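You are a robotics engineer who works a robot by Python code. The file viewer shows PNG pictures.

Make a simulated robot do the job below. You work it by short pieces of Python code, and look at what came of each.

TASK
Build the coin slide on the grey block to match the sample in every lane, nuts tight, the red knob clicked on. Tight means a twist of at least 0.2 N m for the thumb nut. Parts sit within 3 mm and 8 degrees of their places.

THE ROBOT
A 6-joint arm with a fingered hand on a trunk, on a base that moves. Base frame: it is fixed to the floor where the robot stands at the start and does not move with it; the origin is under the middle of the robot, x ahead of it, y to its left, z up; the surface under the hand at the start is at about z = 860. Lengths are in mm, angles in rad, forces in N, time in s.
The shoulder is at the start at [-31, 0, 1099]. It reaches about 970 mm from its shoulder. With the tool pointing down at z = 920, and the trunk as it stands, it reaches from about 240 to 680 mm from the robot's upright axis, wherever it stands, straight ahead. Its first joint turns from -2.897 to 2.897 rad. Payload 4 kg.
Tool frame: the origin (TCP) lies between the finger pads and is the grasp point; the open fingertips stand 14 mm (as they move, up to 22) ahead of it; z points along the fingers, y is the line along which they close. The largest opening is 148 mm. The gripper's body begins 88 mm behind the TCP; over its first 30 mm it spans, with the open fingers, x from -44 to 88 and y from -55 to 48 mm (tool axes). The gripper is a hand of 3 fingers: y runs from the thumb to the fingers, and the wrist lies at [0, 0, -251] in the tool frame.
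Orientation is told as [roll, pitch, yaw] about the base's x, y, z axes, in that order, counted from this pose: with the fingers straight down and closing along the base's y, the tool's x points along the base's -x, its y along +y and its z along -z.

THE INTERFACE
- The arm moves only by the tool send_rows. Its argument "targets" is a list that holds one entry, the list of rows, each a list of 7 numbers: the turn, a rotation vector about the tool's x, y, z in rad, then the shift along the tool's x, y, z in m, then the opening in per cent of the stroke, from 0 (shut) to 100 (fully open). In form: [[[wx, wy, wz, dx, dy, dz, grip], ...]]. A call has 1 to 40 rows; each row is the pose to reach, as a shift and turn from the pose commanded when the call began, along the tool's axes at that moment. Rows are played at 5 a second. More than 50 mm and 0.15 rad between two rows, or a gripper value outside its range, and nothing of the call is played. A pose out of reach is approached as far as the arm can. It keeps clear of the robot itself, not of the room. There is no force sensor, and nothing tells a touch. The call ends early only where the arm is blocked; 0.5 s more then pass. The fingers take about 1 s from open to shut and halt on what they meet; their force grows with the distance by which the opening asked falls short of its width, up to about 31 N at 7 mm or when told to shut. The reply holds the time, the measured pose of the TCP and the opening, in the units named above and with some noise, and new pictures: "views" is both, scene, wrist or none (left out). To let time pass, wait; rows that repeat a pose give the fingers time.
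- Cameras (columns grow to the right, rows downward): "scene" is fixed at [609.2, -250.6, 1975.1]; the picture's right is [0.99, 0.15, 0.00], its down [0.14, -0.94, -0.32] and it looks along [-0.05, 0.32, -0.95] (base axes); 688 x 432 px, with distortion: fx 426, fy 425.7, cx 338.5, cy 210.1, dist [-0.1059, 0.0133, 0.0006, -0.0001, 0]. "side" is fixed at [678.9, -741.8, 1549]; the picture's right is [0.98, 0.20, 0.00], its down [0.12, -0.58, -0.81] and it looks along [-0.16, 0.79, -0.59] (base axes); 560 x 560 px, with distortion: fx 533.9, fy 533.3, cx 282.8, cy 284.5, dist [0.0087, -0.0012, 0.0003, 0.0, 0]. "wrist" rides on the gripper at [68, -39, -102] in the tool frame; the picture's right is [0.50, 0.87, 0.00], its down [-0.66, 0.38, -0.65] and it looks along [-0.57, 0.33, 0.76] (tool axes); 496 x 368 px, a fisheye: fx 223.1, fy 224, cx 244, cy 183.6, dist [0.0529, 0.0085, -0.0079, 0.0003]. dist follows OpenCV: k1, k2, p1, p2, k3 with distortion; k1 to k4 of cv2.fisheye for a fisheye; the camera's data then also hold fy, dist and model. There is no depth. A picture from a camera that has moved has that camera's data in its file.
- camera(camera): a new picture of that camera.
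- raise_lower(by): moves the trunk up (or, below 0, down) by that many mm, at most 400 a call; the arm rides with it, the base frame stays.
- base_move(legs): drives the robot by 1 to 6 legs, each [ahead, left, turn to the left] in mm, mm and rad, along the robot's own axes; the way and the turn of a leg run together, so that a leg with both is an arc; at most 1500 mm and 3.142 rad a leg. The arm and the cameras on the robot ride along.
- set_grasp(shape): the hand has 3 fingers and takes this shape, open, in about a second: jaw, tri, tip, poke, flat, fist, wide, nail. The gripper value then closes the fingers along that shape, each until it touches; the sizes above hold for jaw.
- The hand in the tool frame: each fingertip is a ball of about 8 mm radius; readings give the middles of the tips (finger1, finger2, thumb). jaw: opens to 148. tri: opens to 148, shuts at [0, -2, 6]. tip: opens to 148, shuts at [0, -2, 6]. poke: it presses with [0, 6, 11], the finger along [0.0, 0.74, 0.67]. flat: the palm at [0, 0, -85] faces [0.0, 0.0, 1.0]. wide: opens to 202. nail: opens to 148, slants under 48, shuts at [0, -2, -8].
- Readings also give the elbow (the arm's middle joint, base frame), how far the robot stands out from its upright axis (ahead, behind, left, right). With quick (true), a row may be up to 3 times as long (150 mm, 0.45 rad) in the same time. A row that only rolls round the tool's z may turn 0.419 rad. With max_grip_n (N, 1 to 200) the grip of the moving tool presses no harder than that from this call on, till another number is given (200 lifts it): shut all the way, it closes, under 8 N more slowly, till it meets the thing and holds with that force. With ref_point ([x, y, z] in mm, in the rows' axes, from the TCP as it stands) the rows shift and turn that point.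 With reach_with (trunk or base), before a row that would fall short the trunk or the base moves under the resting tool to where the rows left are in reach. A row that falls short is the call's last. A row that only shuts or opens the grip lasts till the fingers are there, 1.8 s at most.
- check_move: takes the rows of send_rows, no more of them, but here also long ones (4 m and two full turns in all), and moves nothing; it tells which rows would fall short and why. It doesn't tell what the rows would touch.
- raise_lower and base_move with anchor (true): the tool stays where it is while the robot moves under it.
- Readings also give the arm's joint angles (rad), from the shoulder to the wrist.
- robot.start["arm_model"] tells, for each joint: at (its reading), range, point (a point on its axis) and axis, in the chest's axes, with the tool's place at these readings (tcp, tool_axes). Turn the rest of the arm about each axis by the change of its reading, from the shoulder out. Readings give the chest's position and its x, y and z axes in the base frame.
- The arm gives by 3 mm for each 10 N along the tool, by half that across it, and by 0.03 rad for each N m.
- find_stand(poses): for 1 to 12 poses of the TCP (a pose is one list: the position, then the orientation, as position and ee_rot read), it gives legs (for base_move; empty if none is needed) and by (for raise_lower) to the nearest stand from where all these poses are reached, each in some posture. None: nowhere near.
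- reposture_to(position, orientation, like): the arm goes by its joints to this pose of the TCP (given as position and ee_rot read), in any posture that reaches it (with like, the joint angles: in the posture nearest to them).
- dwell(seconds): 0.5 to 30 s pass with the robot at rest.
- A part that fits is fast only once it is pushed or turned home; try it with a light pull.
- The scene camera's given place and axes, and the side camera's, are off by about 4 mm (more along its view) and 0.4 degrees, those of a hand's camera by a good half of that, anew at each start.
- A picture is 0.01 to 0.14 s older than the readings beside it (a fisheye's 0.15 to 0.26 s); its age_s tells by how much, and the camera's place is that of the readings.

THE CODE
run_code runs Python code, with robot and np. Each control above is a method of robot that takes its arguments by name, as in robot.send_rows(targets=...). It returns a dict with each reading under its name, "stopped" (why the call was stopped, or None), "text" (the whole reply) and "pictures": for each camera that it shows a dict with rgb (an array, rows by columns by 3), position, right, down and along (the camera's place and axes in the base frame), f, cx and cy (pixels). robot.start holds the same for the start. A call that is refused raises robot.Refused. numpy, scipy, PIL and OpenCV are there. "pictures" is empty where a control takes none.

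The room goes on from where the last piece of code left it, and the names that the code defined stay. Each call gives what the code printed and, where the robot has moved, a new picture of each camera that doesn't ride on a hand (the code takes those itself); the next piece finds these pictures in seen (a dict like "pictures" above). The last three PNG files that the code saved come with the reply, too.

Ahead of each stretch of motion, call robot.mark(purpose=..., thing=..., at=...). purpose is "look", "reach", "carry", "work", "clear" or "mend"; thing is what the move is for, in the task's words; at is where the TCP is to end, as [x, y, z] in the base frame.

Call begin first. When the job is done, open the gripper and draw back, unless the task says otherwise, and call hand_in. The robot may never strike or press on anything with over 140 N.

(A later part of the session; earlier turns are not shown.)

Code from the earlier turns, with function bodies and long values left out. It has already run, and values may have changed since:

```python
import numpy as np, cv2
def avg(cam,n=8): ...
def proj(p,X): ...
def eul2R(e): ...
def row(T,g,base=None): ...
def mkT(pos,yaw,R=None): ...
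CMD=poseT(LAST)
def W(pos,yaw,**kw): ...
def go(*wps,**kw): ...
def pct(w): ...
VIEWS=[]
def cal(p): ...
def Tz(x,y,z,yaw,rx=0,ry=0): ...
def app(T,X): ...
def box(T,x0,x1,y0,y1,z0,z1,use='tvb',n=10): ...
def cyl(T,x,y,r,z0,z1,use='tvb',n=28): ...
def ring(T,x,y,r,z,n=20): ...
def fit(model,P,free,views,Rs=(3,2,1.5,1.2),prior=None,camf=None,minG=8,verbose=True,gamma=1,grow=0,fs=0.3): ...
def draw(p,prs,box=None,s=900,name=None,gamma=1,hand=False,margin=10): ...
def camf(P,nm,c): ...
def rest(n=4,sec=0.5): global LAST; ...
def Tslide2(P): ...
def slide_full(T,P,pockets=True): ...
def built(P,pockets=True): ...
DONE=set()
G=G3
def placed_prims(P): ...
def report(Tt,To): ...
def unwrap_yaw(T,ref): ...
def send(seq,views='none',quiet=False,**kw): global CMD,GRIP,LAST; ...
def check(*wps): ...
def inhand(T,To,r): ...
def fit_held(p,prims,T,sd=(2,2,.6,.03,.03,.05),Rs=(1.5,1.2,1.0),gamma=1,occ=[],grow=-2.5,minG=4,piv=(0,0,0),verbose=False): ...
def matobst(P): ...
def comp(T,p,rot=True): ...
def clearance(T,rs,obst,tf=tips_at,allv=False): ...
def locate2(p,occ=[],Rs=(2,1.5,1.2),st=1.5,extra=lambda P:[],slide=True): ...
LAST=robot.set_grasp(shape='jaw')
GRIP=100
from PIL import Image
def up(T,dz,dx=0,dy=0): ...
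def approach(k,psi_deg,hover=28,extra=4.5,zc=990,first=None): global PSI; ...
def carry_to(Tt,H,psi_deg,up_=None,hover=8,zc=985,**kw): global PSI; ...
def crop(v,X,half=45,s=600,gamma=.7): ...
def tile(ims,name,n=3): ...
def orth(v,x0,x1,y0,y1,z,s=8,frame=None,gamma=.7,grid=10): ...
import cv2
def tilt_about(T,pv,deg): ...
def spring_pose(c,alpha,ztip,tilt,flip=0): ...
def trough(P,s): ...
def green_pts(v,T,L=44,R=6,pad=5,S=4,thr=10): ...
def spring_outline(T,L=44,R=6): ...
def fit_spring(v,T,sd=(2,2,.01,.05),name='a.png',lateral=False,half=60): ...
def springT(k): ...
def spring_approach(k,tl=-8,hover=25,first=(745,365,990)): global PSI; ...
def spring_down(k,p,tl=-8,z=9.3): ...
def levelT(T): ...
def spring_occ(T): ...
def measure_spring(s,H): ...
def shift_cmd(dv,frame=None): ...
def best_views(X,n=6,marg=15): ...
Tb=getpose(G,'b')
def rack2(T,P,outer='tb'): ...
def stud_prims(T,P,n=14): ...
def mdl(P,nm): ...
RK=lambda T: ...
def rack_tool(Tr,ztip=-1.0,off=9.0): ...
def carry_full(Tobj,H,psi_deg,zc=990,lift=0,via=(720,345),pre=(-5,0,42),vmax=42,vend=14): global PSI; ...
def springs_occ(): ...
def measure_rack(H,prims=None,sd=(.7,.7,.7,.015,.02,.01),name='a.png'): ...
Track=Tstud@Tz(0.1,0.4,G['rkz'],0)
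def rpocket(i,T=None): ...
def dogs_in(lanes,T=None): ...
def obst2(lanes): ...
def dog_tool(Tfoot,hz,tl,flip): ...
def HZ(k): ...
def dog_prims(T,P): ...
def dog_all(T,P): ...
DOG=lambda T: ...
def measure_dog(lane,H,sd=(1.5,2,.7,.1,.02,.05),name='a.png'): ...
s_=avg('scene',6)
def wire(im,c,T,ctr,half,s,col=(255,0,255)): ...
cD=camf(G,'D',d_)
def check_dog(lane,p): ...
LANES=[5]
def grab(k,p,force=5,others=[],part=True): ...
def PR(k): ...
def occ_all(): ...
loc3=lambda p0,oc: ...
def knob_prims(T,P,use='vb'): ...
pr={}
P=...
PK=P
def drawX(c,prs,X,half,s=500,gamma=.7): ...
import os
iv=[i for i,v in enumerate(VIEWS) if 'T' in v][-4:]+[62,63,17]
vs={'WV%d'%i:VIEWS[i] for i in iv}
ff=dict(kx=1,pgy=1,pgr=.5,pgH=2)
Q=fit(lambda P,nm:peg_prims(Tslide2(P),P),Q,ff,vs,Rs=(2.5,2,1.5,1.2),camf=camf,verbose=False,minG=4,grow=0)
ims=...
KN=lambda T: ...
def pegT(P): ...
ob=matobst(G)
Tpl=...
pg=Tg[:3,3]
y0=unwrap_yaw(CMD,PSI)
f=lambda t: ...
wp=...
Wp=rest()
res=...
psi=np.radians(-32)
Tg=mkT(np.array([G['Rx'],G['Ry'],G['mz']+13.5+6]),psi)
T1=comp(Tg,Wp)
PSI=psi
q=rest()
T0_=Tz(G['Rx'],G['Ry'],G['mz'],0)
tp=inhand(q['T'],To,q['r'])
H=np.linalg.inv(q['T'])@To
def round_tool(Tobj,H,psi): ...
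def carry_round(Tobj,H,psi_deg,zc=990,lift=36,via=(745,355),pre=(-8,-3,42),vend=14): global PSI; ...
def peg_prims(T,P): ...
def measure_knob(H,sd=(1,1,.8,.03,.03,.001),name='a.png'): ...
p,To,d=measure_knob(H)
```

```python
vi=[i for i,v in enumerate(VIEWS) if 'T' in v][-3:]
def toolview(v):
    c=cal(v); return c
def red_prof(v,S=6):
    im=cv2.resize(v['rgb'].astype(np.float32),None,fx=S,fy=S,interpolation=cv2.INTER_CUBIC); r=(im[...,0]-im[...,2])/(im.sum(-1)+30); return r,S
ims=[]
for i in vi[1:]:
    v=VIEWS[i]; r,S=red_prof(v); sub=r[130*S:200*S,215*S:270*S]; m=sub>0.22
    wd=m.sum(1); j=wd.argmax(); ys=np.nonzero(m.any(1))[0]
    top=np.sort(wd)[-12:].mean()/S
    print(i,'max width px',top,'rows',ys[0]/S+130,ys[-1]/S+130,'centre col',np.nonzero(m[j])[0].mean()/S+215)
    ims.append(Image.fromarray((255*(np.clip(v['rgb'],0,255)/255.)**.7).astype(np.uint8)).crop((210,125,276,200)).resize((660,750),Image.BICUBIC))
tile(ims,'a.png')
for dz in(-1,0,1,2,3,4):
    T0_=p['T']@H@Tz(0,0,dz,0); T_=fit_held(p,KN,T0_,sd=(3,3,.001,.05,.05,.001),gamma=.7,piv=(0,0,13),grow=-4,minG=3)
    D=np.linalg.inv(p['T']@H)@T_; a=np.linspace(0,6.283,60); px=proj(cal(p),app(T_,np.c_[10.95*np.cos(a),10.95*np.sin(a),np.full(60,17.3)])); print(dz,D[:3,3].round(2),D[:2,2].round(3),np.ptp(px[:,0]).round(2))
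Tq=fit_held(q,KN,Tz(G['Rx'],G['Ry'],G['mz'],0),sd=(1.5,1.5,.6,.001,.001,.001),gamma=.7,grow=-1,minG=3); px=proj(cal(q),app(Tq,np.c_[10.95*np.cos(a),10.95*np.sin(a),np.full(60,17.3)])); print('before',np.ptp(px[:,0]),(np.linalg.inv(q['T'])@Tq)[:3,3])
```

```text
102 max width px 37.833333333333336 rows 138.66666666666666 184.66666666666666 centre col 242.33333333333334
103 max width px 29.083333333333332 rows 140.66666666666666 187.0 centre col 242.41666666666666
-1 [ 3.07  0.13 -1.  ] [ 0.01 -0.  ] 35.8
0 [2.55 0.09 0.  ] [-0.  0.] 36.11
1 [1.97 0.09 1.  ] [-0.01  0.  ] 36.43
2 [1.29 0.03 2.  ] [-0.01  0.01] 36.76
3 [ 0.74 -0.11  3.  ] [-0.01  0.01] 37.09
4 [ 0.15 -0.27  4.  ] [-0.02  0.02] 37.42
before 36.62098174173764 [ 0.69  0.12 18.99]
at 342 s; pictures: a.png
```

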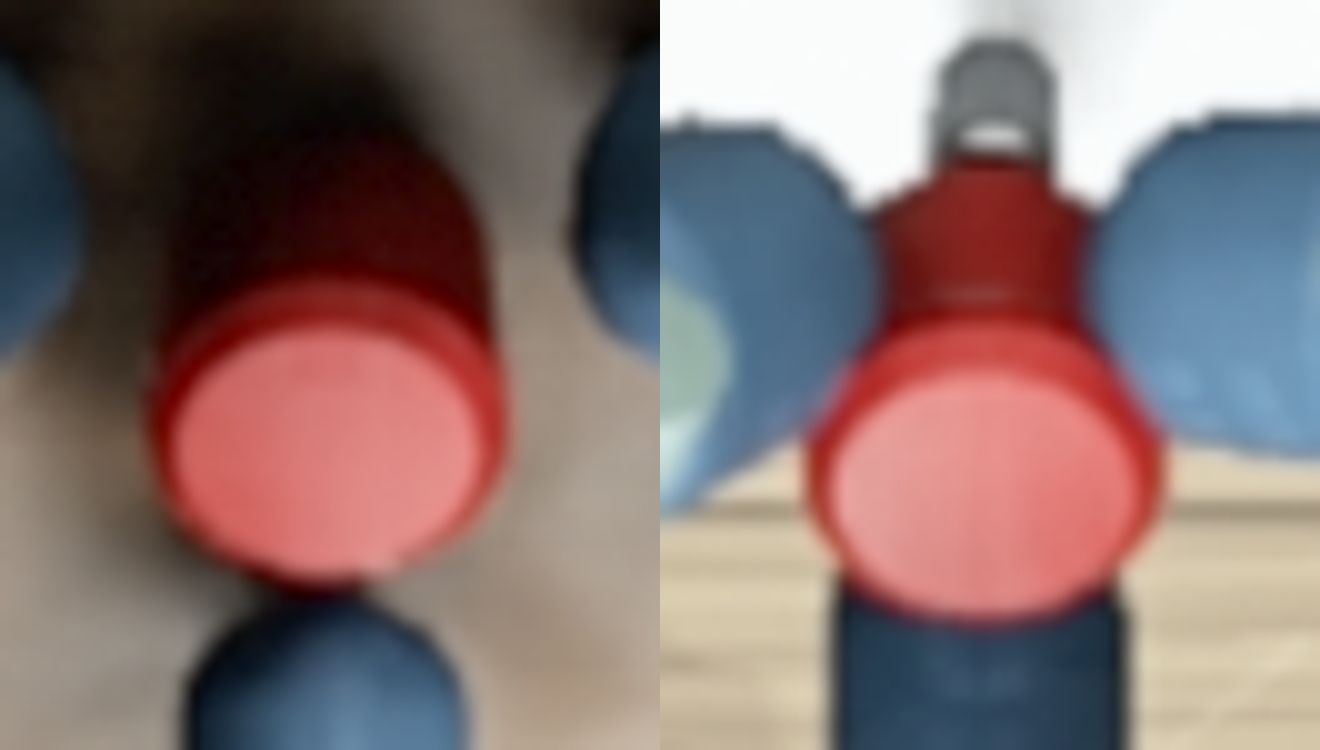

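```python
Hk=H@Tz(0,0,0,0); D=np.linalg.inv(p['T']@H)@To
Tk=pegT(G)@Tz(1.45,-0.6,29.2,0); H=np.linalg.inv(p['T'])@Tk
T1=shift_cmd([-1.45,0.6,16.3-29.2-1.2]); go(dict(T=up(T1,7),v=4,b=2),dict(T=T1,v=3),quiet=True)
p,To,d=measure_knob(H,sd=(.4,.4,.001,.01,.01,.001))
```

```text
rest pos [915.82 386.77 924.29] rot [  -1.3    -0.52 -795.01] dev [-1.32  1.01 -1.3 ] [-1.3  0.6  0.9] w 18.2 [[14.0, 8.2, 4.5], [-13.4, 8.2, 4.5], [-0.2, -16.2, 5.6]]
view shift [ 1.36 -0.92  0.32  0.82  0.8  -1.42] slide 62.65 0.76 0.0011
 slip part in target frame [-0.1 -0.   0. ] roll,pitch,yaw mrad [-1. -3. -0.]
knob foot in peg frame [-0.49  1.09 14.33] axis [-0.  0.]
tips in part frame F1,F2,T [[-8.8, 13.9, 12.1], [14.9, 0.2, 12.0], [-8.8, -14.4, 11.0]]
at 344 s; pictures: scene, side, a.png
```

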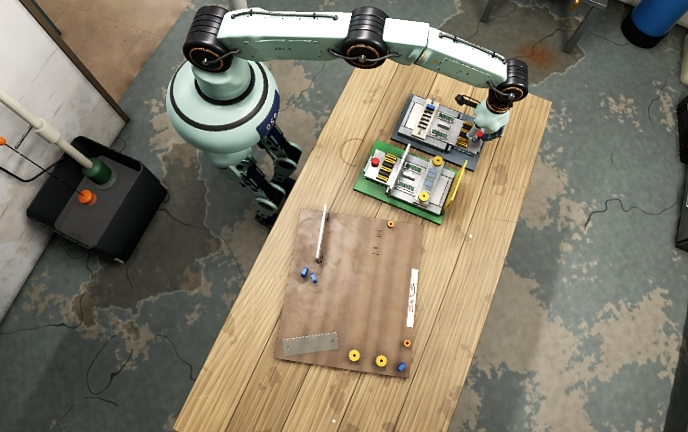

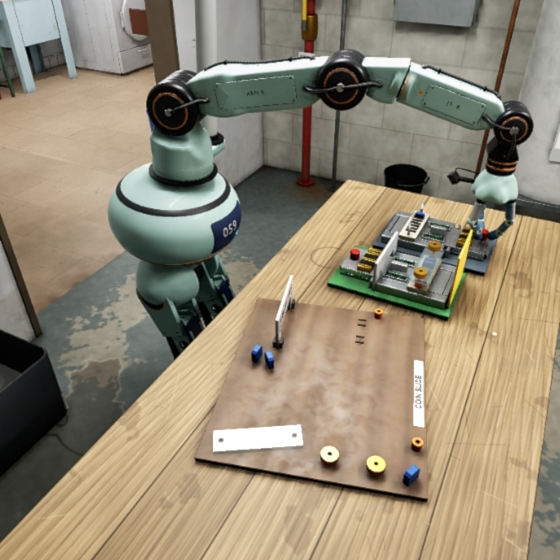

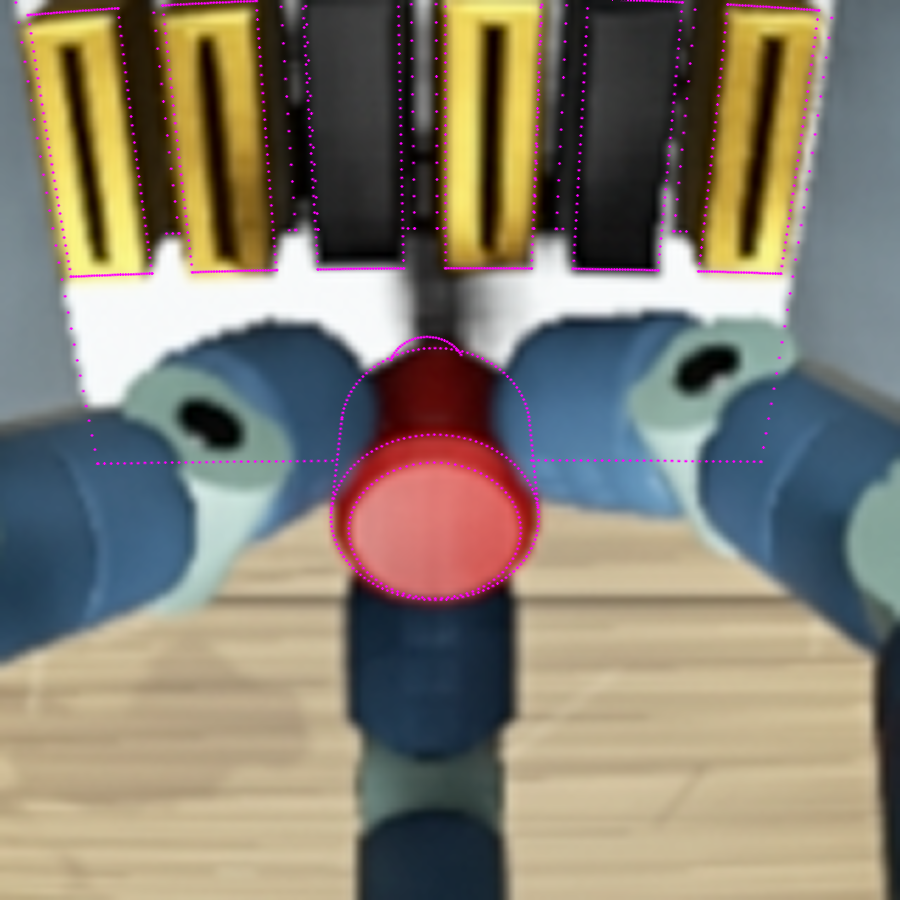

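```python
T1=shift_cmd([0.5,-1.0,0.2]); send([(T1,GRIP)]*2,quiet=True)
p,To,d=measure_knob(H,sd=(.4,.4,.001,.01,.01,.001))
```

```text
rest pos [916.26 385.42 925.87] rot [  -1.79    0.05 -794.36] dev [-1.09  0.75  0.08] [-1.2  1.3  1.5] w 18.2 [[14.0, 8.2, 4.5], [-13.4, 8.2, 4.5], [-0.2, -16.2, 5.6]]
view shift [ 1.1  -0.54 -0.3   0.73  0.42 -1.72] slide 62.69 0.72 0.0016
 slip part in target frame [-0.09 -0.02  0.  ] roll,pitch,yaw mrad [-0. -3.  0.]
knob foot in peg frame [-0.09  0.17 15.29] axis [-0.  0.]
tips in part frame F1,F2,T [[-8.9, 13.9, 12.1], [14.9, 0.2, 12.0], [-8.8, -14.3, 11.0]]
at 345 s; pictures: scene, side, a.png
```

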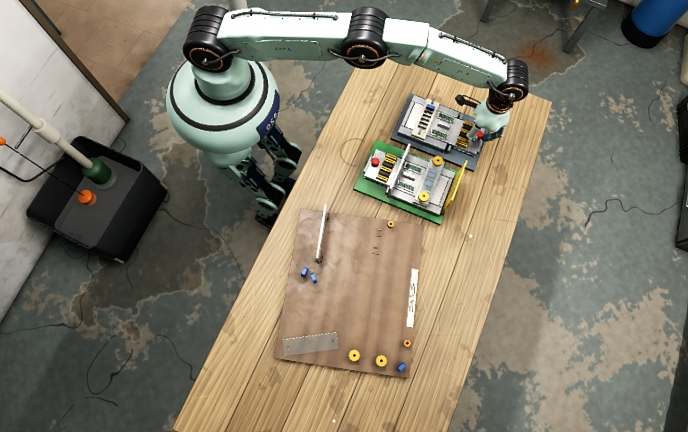

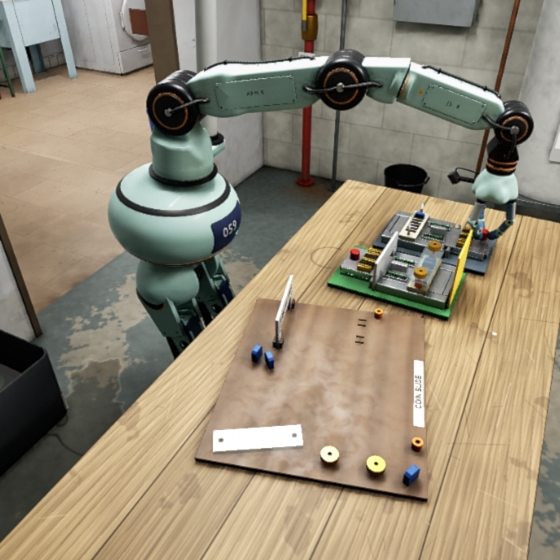

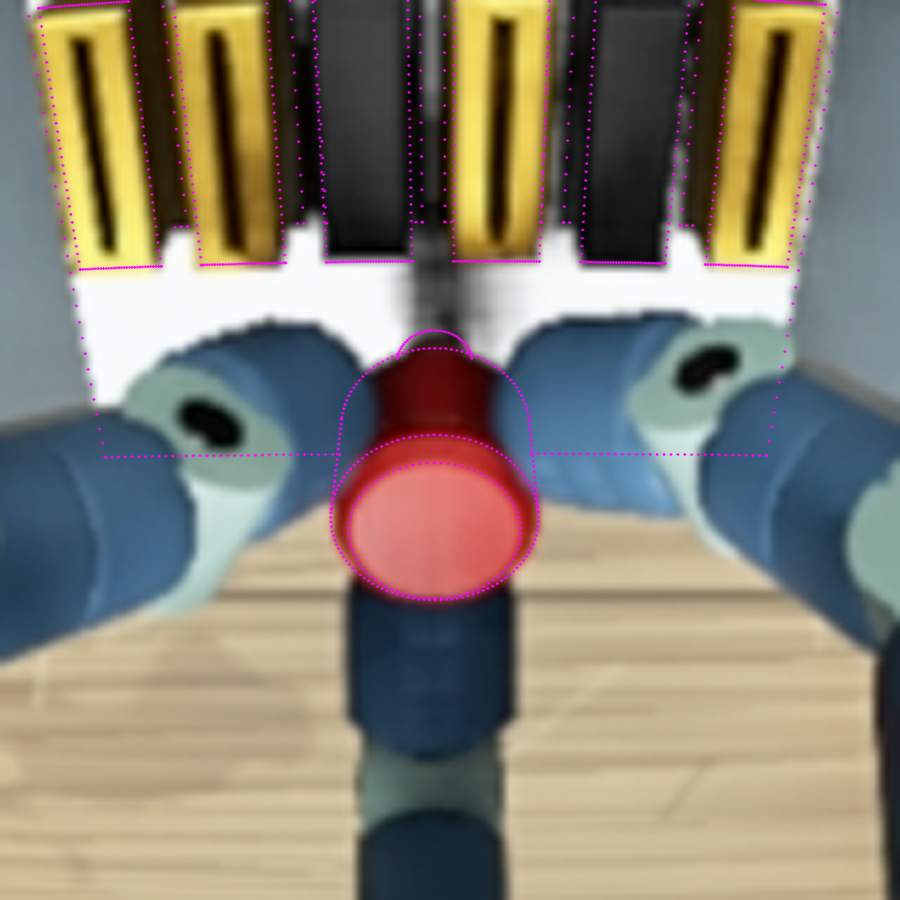

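```python
robot.mark(purpose='work',thing='red knob',at=up(CMD,-15)[:3,3].tolist())
go(dict(T=up(CMD,-6.5),v=1.6),quiet=True)
p,To,d=measure_knob(H,sd=(.3,.3,1.5,.03,.03,.001))
```

```text
rest pos [916.26 384.46 920.27] rot [  -1.36    0.26 -794.26] dev [-1.09 -0.21  0.98] [-0.8  1.2  1.6] w 18.2 [[14.0, 8.2, 4.5], [-13.4, 8.2, 4.5], [-0.2, -16.2, 5.6]]
view shift [ 1.89  0.04 -0.82  0.63  1.11 -1.88] slide 62.68 0.72 0.0019
 slip part in target frame [ 0.08  0.07 -0.5 ] roll,pitch,yaw mrad [ 1. -3.  0.]
knob foot in peg frame [0.95 0.08 8.67] axis [-0. -0.]
tips in part frame F1,F2,T [[-9.0, 13.8, 12.6], [14.7, 0.1, 12.5], [-8.9, -14.4, 11.5]]
at 347 s; pictures: scene, side, a.png
```

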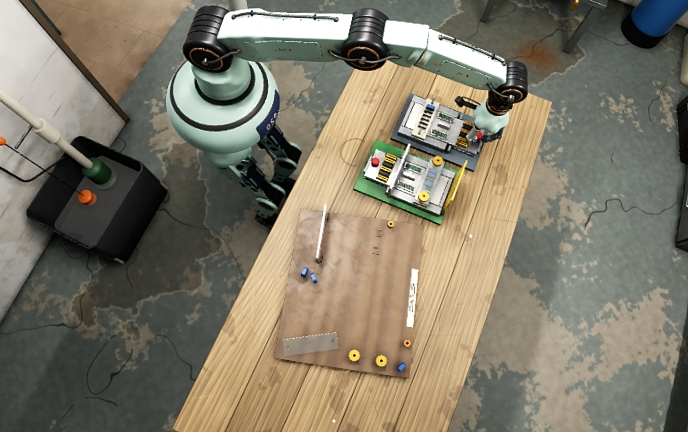

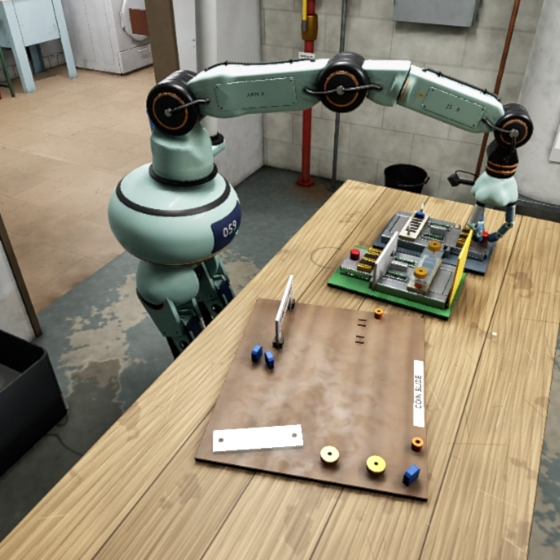

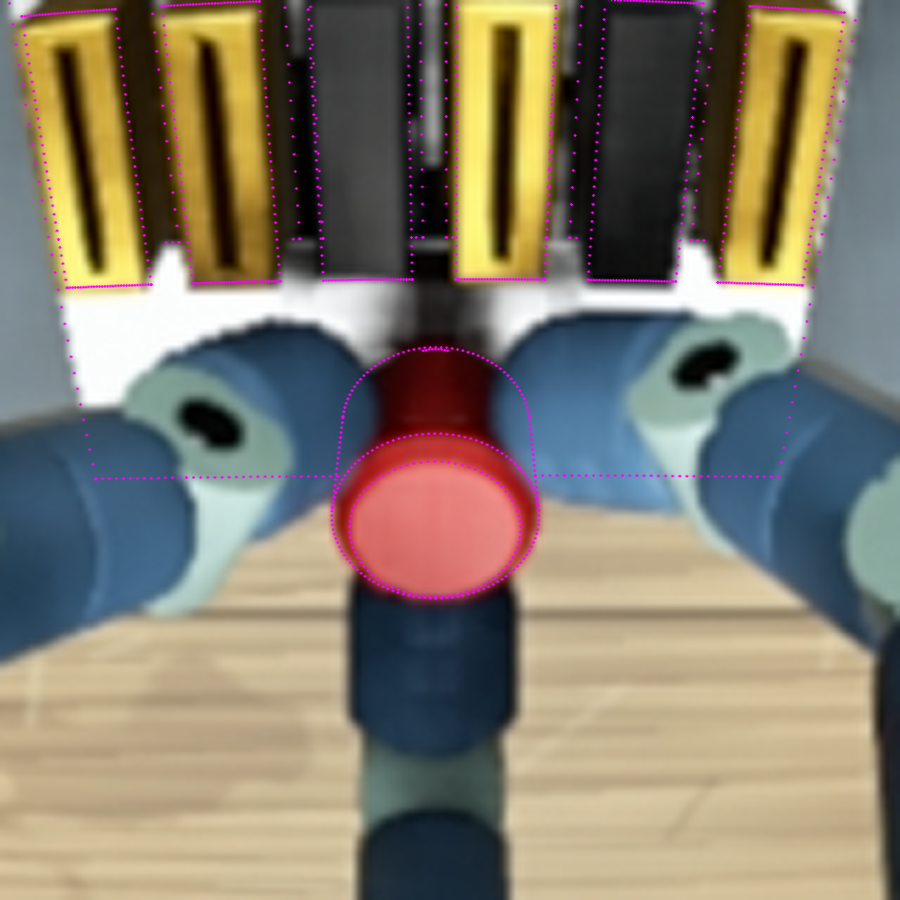

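```python
Z0=CMD[2,3]-8.9   # command at which the knob would just be home
send([(up(CMD,-2),0),(up(CMD,-4),0)],max_grip_n=200,quiet=True)
go(dict(T=up(CMD,Z0-5.5-CMD[2,3]),v=1.8),quiet=True)
p,To,d=measure_knob(H,sd=(.5,.3,1.5,.03,.03,.001))
```

```text
rest pos [916.95 384.37 909.55] rot [  -1.42   -1.28 -794.18] dev [-0.4  -0.29  4.66] [-1.9  0.1  1.7] w 19.2 [[12.8, 7.0, 4.8], [-12.0, 6.9, 4.0], [0.2, -15.1, 4.8]]
view shift [ 1.15 -0.22  0.37  0.63 -0.   -2.69] slide 62.76 0.8 0.0053
 slip part in target frame [0.06 0.2  0.93] roll,pitch,yaw mrad [-0.  6.  0.]
knob foot in peg frame [ 0.93 -0.56  0.57] axis [0. 0.]
tips in part frame F1,F2,T [[-8.7, 12.0, 10.8], [12.8, -0.5, 11.7], [-8.8, -13.4, 10.8]]
at 350 s; pictures: scene, side, a.png
```

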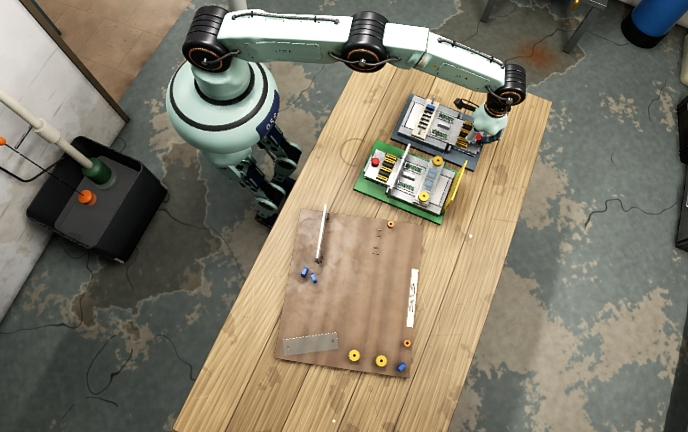

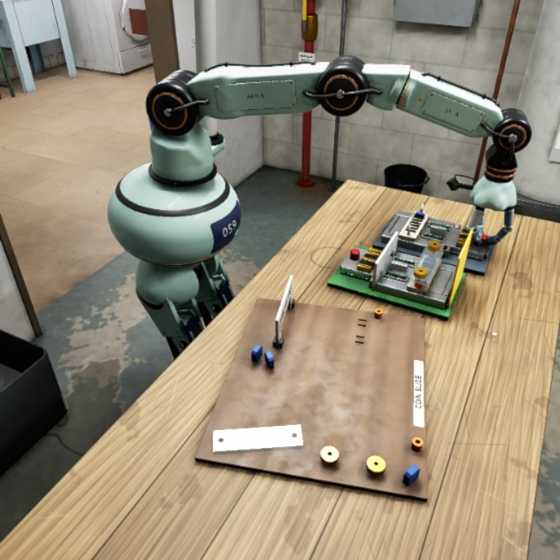

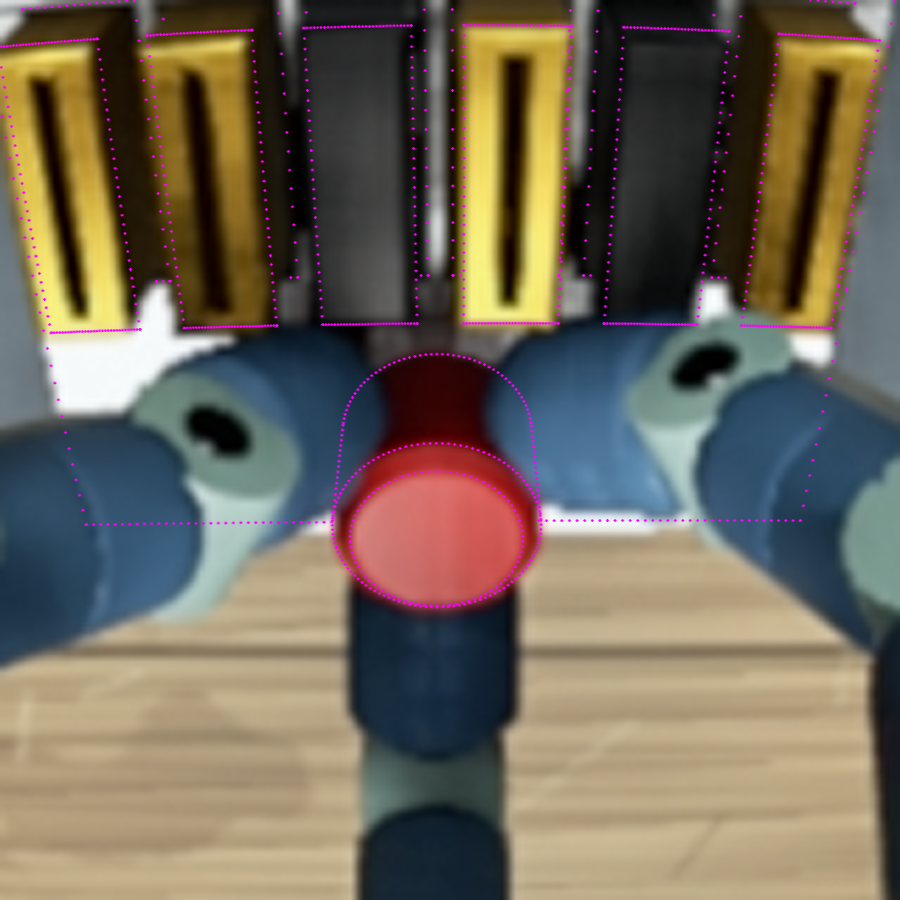

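```python
pK1=p; dK1=d
for j in range(3):
    r=send([(up(CMD,-1),0),(up(CMD,-2),0)],quiet=True); print(r['position'],r['position'][2]-CMD[2,3],r['fingertips'])
p,To,d=measure_knob(H,sd=(.5,.3,1.5,.03,.03,.001))
```

```text
[916.6, 383.7, 909.8] 6.909304547085753 [[12.8, 7.0, 4.8], [-12.0, 6.9, 4.0], [0.6, -14.2, 3.5]]
[917.1, 384.7, 908.9] 8.009304547085776 [[12.8, 7.0, 4.8], [-12.0, 6.9, 4.0], [0.6, -14.2, 3.5]]
[917.4, 384.7, 908.6] 9.709304547085821 [[13.2, 7.3, 3.9], [-12.0, 6.9, 4.0], [0.6, -14.2, 3.5]]
rest pos [916.92 384.56 908.79] rot [   2.14   -2.86 -793.99] dev [-0.43 -0.11  9.9 ] [-0.5 -3.5  1.9] w 19.4 [[13.2, 7.3, 3.9], [-12.0, 6.9, 4.0], [0.6, -15.2, 4.0]]
view shift [ 1.23 -0.53  0.21  0.46  0.17 -1.64] slide 62.68 0.72 0.0034
 slip part in target frame [0.04 0.21 1.46] roll,pitch,yaw mrad [-5. 14. -0.]
knob foot in peg frame [ 1.12 -0.37  0.18] axis [0.01 0.  ]
tips in part frame F1,F2,T [[-8.9, 12.4, 11.2], [12.7, -0.5, 11.3], [-9.3, -13.4, 10.9]]
at 352 s; pictures: scene, side, a.png
```

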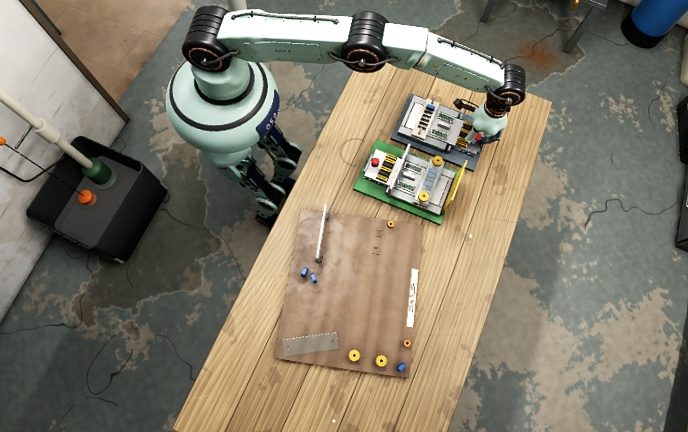

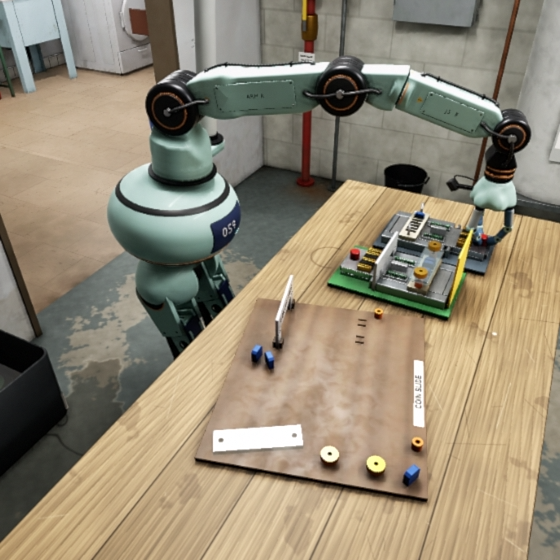

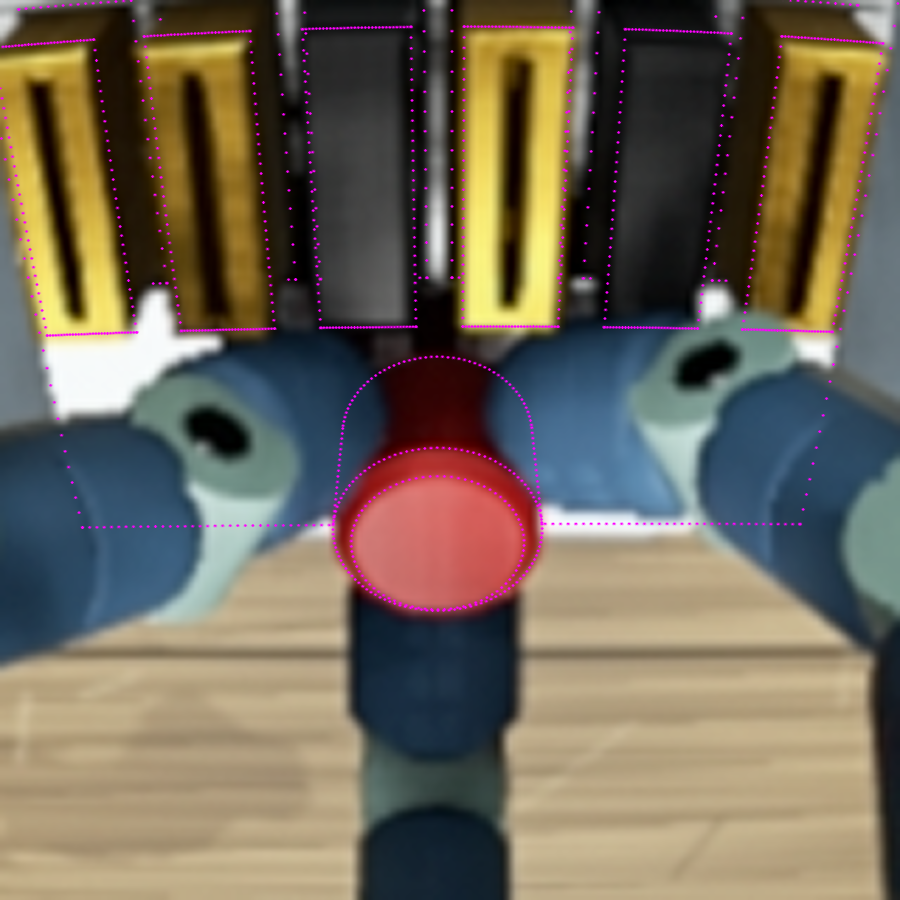

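```python
pK2=p
T1=CMD.copy(); T1[2,3]=909.8
go(dict(T=T1,v=4),quiet=True)
T2=up(T1,5.0); send([(up(T1,1.5),0),(up(T1,3),0),(up(T1,4.2),0),(T2,0)],max_grip_n=8,quiet=True)
p0=rest()
# localise on the block alone, then fit the slide and the knob separately
oc=[dict(q,use='') for q in KN(p0['T']@H)[:1]]+occ_all()+[dict(q,use='') for q in placed_prims(G)]
pK3=p0
tile([crop(v,app(v['T'],np.array([[0,0,10.]]))[0]+[-25,7,0],110,750,.8) for v in(pK2,pK3)],'a.png')
Ts=Tslide2(G); Tsl=fit_held(p0,lambda T:slide_full(T,G,False),Ts,sd=(1.5,1.5,3,.003,.02,.004),piv=(96,0,0),occ=oc,grow=0); report(Ts@Tz(96,0,0,0),Tsl@Tz(96,0,0,0))
Tk=fit_held(p0,KN,p0['T']@H,sd=(.3,.3,1.5,.02,.02,.001),gamma=.7,piv=(0,0,13),grow=-4,minG=3); print('knob vs slide',(np.linalg.inv(Tsl@Tz(G['kx'],0,0,0))@Tk)[:3,3],'in hand',(np.linalg.inv(p0['T']@H)@Tk)[:3,3])
draw(cal(p0),slide_full(Tsl,G,False)+KN(Tk),(110,0,380,220),1000,'b.png')
```

```text
rest pos [916.79 385.58 913.06] rot [  -3.06    0.35 -794.07] dev [-0.56  0.91 -1.74] [-1.9  2.4  1.8] w 18.5 [[14.5, 7.9, 5.0], [-13.6, 6.7, 4.6], [0.4, -16.1, 5.0]]
part in target frame [-1.58  0.61  0.14] roll,pitch,yaw mrad [-0.  8.  4.]
knob vs slide [ 0.82 -0.42  1.92] in hand [-0.02 -0.32 -0.73]
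at 355 s; pictures: scene, side, a.png, b.png
```

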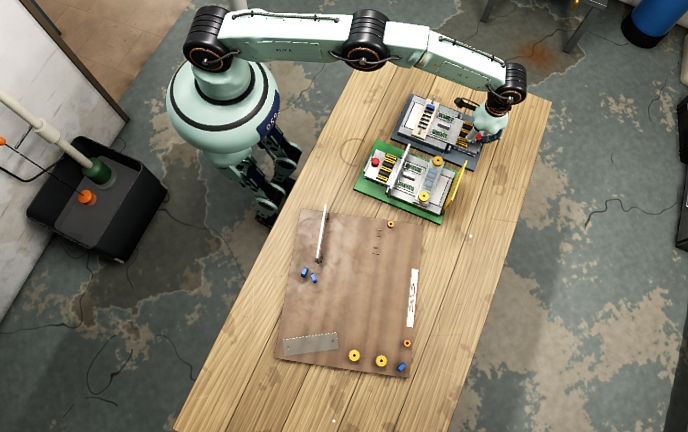

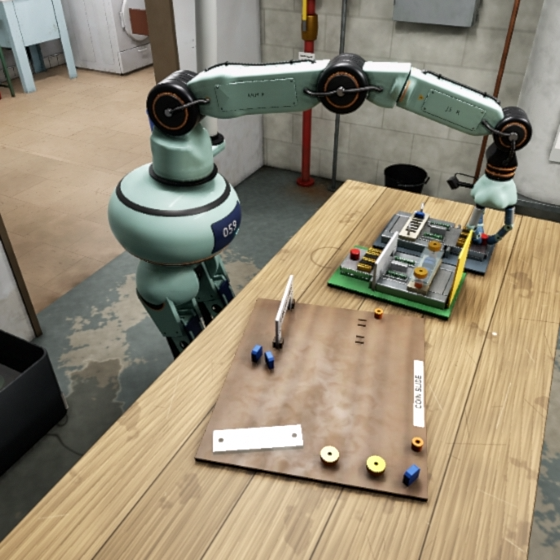

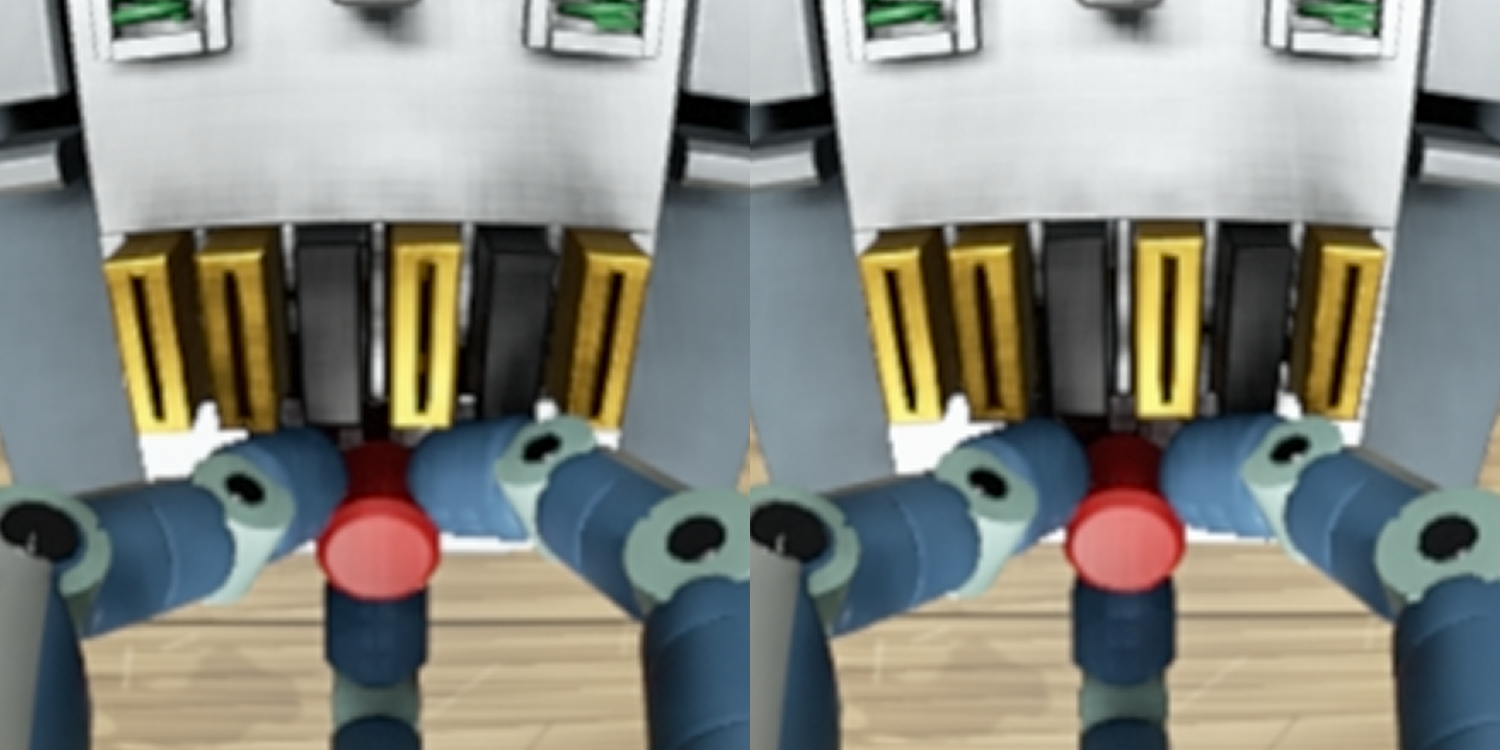

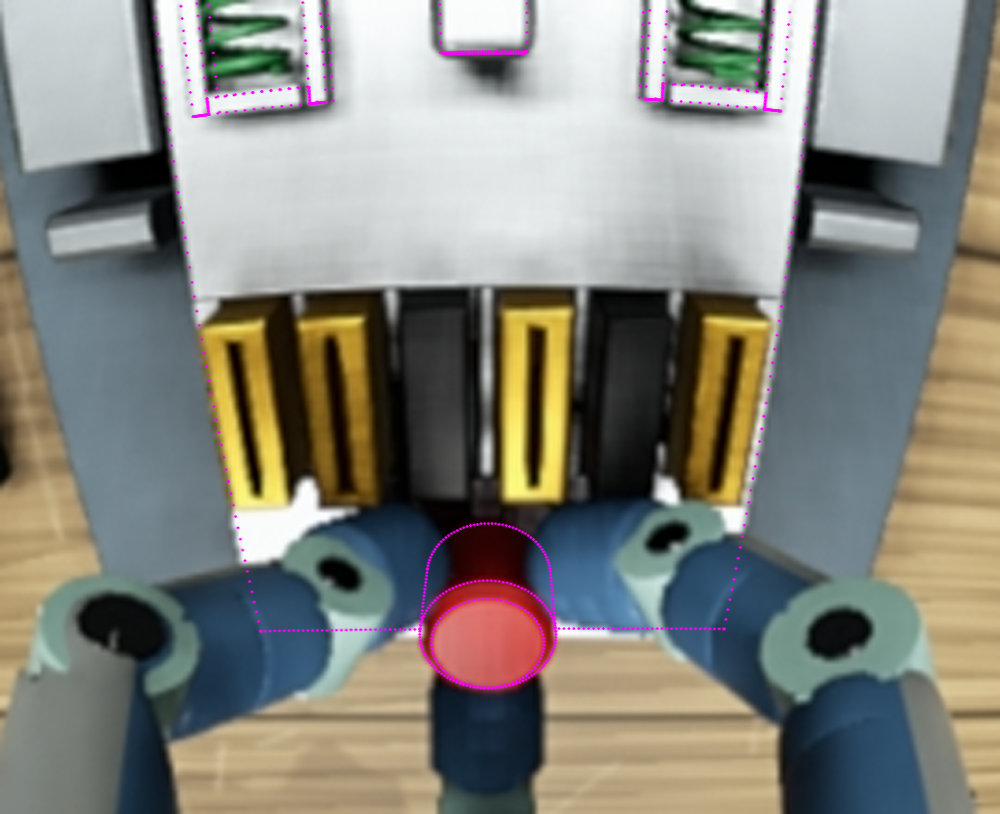

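```python
def edge_y(v,T,x0,x1,z,y0,y1,sign):
    c=cal(v); xs=np.linspace(x0,x1,30); ys=np.arange(y0,y1,.05); X,Y=np.meshgrid(xs,ys)
    px=proj(c,app(T,np.c_[X.ravel(),Y.ravel(),np.full(X.size,z)])).reshape(X.shape+(2,)).astype(np.float32)
    g=cv2.remap(v['rgb'].astype(np.float32).mean(-1),px[...,0],px[...,1],cv2.INTER_CUBIC).mean(1)
    from scipy.ndimage import gaussian_filter1d
    dg=gaussian_filter1d(g,5,order=1)*sign; w=np.clip(dg-dg.max()*.4,0,None); return (w*ys).sum()/w.sum()
def raw(v):
    i=[j for j,u in enumerate(VIEWS) if 'T' in u and u['r'] is v['r']]; return VIEWS[i[0]]
for nm,v in(('press12',raw(pK1)),('press30',raw(pK2)),('pull',raw(pK3))):
    o=[]
    for x0,x1,z,a,b in((100,107,0,42,48),(141,148,0,42,48),(93.5,97,0,63,70),(60,82,0,65,71),(110,150,-20.2,82,88)):
        wdt=edge_y(v,Tb,x0,x1,z,a,b,-1)-edge_y(v,Tb,x0,x1,z,-b,-a,1); o.append(wdt)
    cz=app(np.linalg.inv(Tb),np.array([cal(v)['position']]))[0]
    print(nm,cz.round(1),np.round(o,2))
```

```text
press12 [ 76.5   1.4 120.9] [ 88.99  88.55 132.53 135.93 167.14]
press30 [ 76.1   1.3 119.9] [ 89.07  88.75 132.67 136.14 167.27]
pull [ 76.2   2.5 124.6] [ 90.07  90.03 132.73 136.32 167.48]
at 355 s; pictures: none, as the robot has not moved
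```

```python
T1=CMD.copy(); T1[2,3]=909.6
go(dict(T=T1,v=2.5),quiet=True)
robot.mark(purpose='clear',thing='red knob',at=up(T1,55,-8)[:3,3].tolist())
send([(up(T1,1.0),pct(27))],quiet=True)
go(dict(T=up(T1,22),v=10,b=6),dict(T=up(T1,55,-8),v=20),quiet=True)
p0=rest(); p,u=locate2(p0,[dict(q,use='') for q in KN(pegT(G))[:1]]+occ_all(),extra=lambda P:RK(Track)); G.update(u)
To=fit_held(p,KN,pegT(G),sd=(.3,.3,2,.01,.01,.001),gamma=.7,grow=0,minG=3); print('knob foot',(np.linalg.inv(pegT(G))@To)[:3,3])
draw(cal(p),KN(pegT(G)),(205,70,285,160),900,'a.png',gamma=.8); pK4=p
```

```text
rest pos [910.37 385.41 963.93] rot [  -2.19    1.23 -794.13] dev [ 1.02  0.74 -0.67] [-0.7  2.4  1.7] w 27.8 [[17.6, 9.6, 6.4], [-20.1, 11.1, 6.1], [0.5, -21.3, 5.5]]
view shift [ 1.01  0.18 -0.35  1.73  0.7  -1.9 ] slide 62.43 0.6 0.0023
knob foot [ 0.32 -0.01  1.67]
at 359 s; pictures: scene, side, a.png
```

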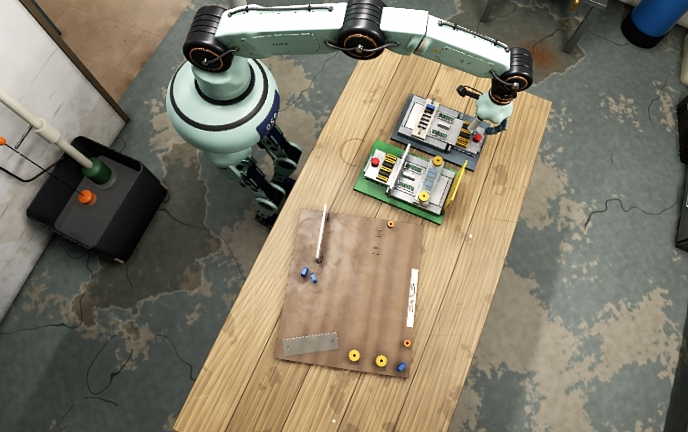

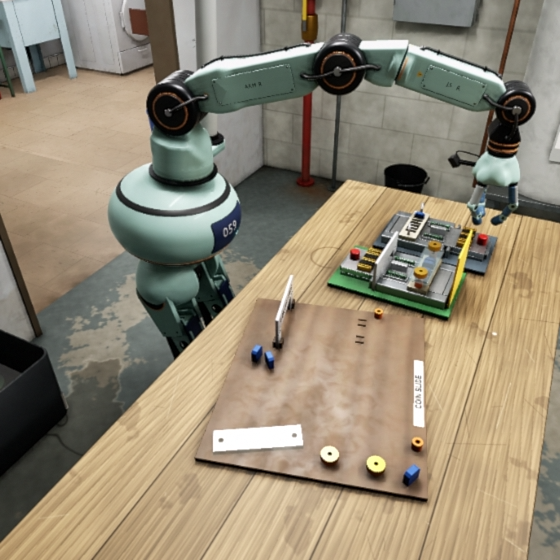

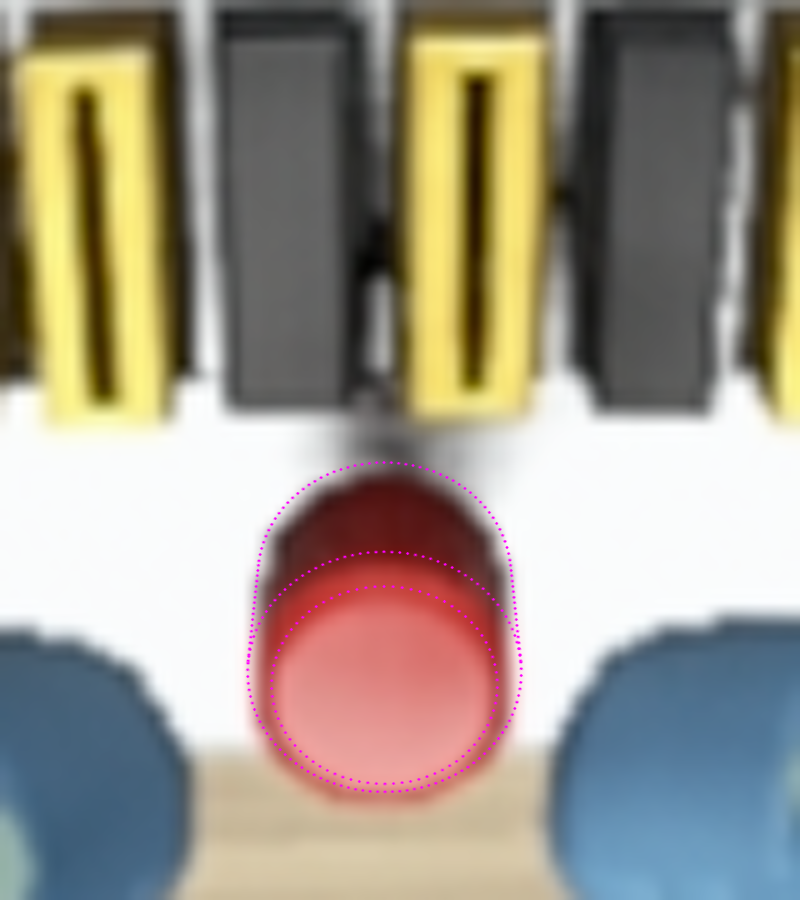

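```python
TS=Tz(G['Sx'],G['Sy'],G['bz'],G['Sa']); XK=app(TS,np.array([[61.6+95.8,0,10.]]))[0]
o=[]
for i,v in enumerate(VIEWS):
    if 'T' not in v: continue
    c=cal(v); px=proj(c,XK[None])[0]; dv=XK-c['position']
    if 10<px[0]<486 and 10<px[1]<330 and dv@np.array(c['along'])>0 and np.linalg.norm(dv)<330: o.append((round(np.linalg.norm(dv)),i,px.round().tolist(),round(np.degrees(np.arcsin(-dv[2]/np.linalg.norm(dv))))))
o=sorted(o); print(o[:24])
tile([crop(VIEWS[i],XK,9000/dd,300,.7) for dd,i,_,_ in o[:20]],'a.png',5)
```

```text
[(247, 43, [24.0, 115.0], 36), (267, 96, [459.0, 225.0], 20), (274, 95, [444.0, 203.0], 26), (291, 83, [94.0, 250.0], 25), (298, 75, [130.0, 246.0], 21), (304, 74, [133.0, 238.0], 23), (304, 82, [103.0, 230.0], 30), (308, 81, [105.0, 227.0], 30), (309, 76, [141.0, 232.0], 32), (316, 80, [91.0, 213.0], 31), (316, 84, [111.0, 212.0], 34), (325, 62, [87.0, 263.0], 20), (326, 19, [251.0, 256.0], 30), (329, 61, [89.0, 257.0], 22)]
at 359 s; pictures: a.png
```

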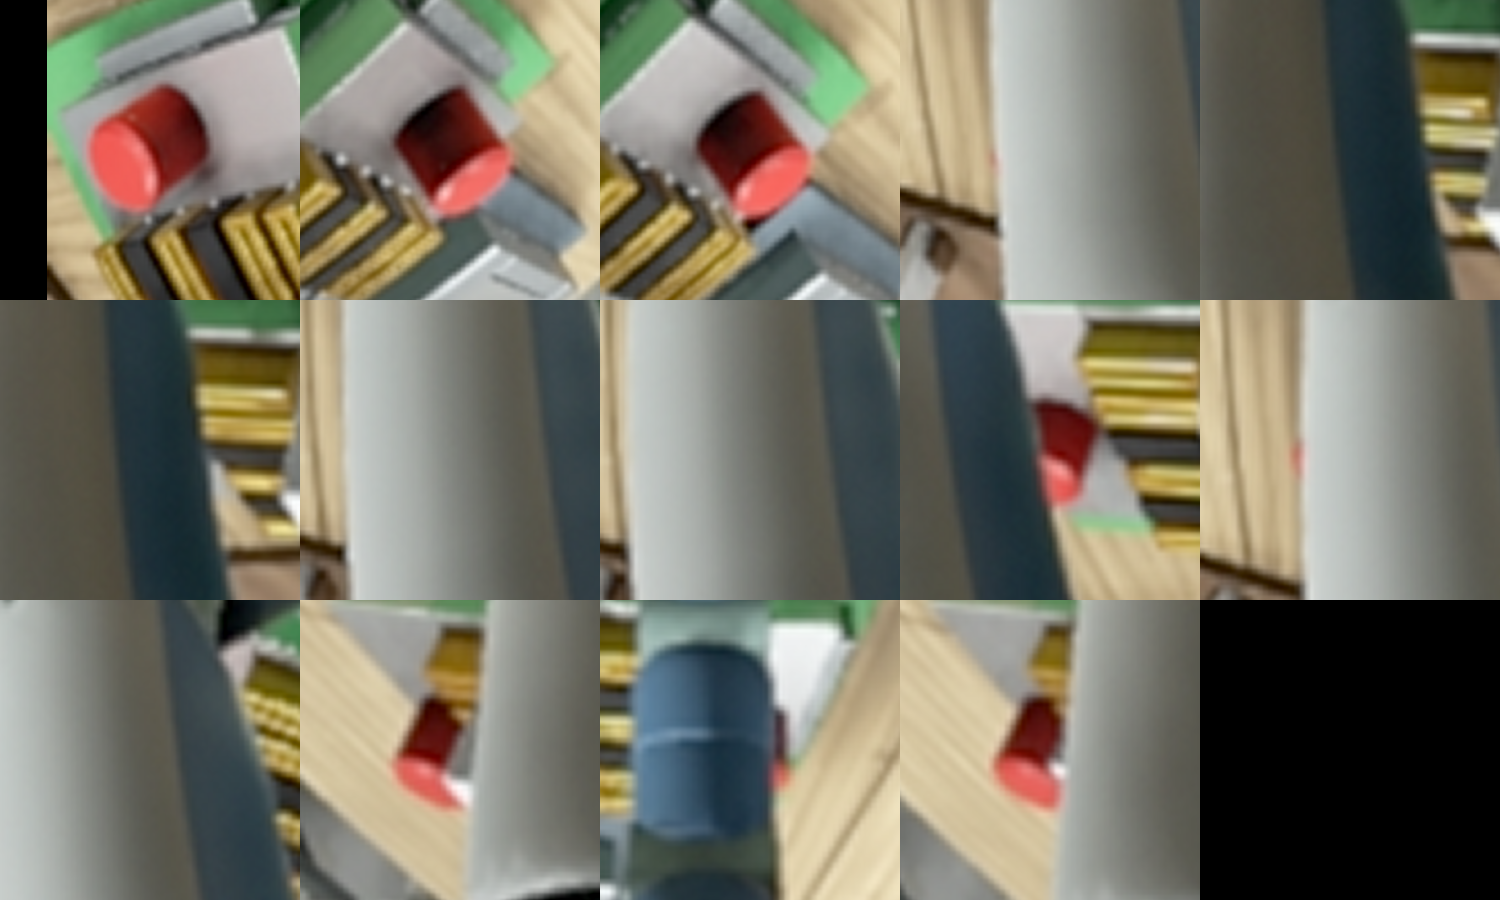

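```python
def samp_local(Ts,P):
    o=[box(Ts,-110,109.65,-44.73,44.73,-11,0,'t',40)]
    o+=[box(Ts,P['px']-15,P['px']+15,(i-2.5)*14-4.7,(i-2.5)*14+4.7,-11,11.4,'t' if i in(0,1,3,5) else '',6) for i in range(6)]
    o+=[box(Ts,23.7,29.7,-72,72,-20,56,'')]
    return o
Tss=TS@Tz(G['Ssx'],0,0,0); ims=[]
for i in(43,95,96):
    v=VIEWS[i]; oc=[dict(q,use='') for q in KN(Tss@Tz(95.8,0,0,0))[:1]]
    T_=fit_held(v,lambda T:samp_local(T,G),Tss,sd=(2,2,1.5,.003,.003,.003),gamma=.7,piv=(96,0,0),occ=oc,grow=0,Rs=(2,1.5,1.2)); report(Tss@Tz(96,0,0,0),T_@Tz(96,0,0,0))
    Tk=fit_held(v,KN,T_@Tz(95.8,0,0,0),sd=(.5,.2,2,.001,.001,.001),gamma=.7,grow=0,minG=3); print(i,'knob foot',(np.linalg.inv(T_@Tz(95.8,0,0,0))@Tk)[:3,3])
    ims.append(drawX(cal(v),samp_local(T_,G)+KN(T_@Tz(95.8,0,0,0)),app(T_,np.array([[95.8,0,5.]]))[0],30,530))
tile(ims,'a.png')
s_=avg('side',10); cD=camf(G,'D',s_)
ims=[drawX(cD,samp_local(T_,G)[:7]+KN(T_@Tz(95.8,0,0,0))[:1],app(T_,np.array([[88,0,5.]]))[0],16,700) for T_ in(Tss,Tslide2(G))]; tile(ims,'b.png')
```

```text
part in target frame [ 0.85 -0.75  0.89] roll,pitch,yaw mrad [-1. -0.  1.]
43 knob foot [-0.26  0.01  0.94]
Traceback (most recent call last):
  File "code177", line 11, in <module>
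    ims.append(drawX(cal(v),samp_local(T_,G)+KN(T_@Tz(95.8,0,0,0)),app(T_,np.array([[95.8,0,5.]]))[0],30,530))
               ~~~~~^^^^^^^^^^^^^^^^^^^^^^^^^^^^^^^^^^^^^^^^^^^^^^^^^^^^^^^^^^^^^^^^^^^^^^^^^^^^^^^^^^^^^^^^^
  File "code164", line 11, in drawX
    x,y=proj(c,np.array([X],float))[0]; draw(c,prs,(int(x-half),int(y-half),int(x+half),int(y+half)),s,'tmp_.png',gamma=gamma); im=Image.open('tmp_.png').copy(); os.remove('tmp_.png'); return im.convert('RGB').resize((s,s))
                                        ~~~~^^^^^^^^^^^^^^^^^^^^^^^^^^^^^^^^^^^^^^^^^^^^^^^^^^^^^^^^^^^^^^^^^^^^^^^^^^^^^^^^^^
  File "code15", line 22, in overlay
    im=cv2.resize(a,(int((x1-x0)*s),int((y1-y0)*s)),interpolation=cv2.INTER_CUBIC); sx=im.shape[1]/(x1-x0); sy=im.shape[0]/(y1-y0)
cv2.error: OpenCV(4.12.0) /io/opencv/modules/imgproc/src/resize.cpp:4208: error: (-215:Assertion failed) !ssize.empty() in function 'resize'
at 359 s; pictures: none, as the robot has not moved
```

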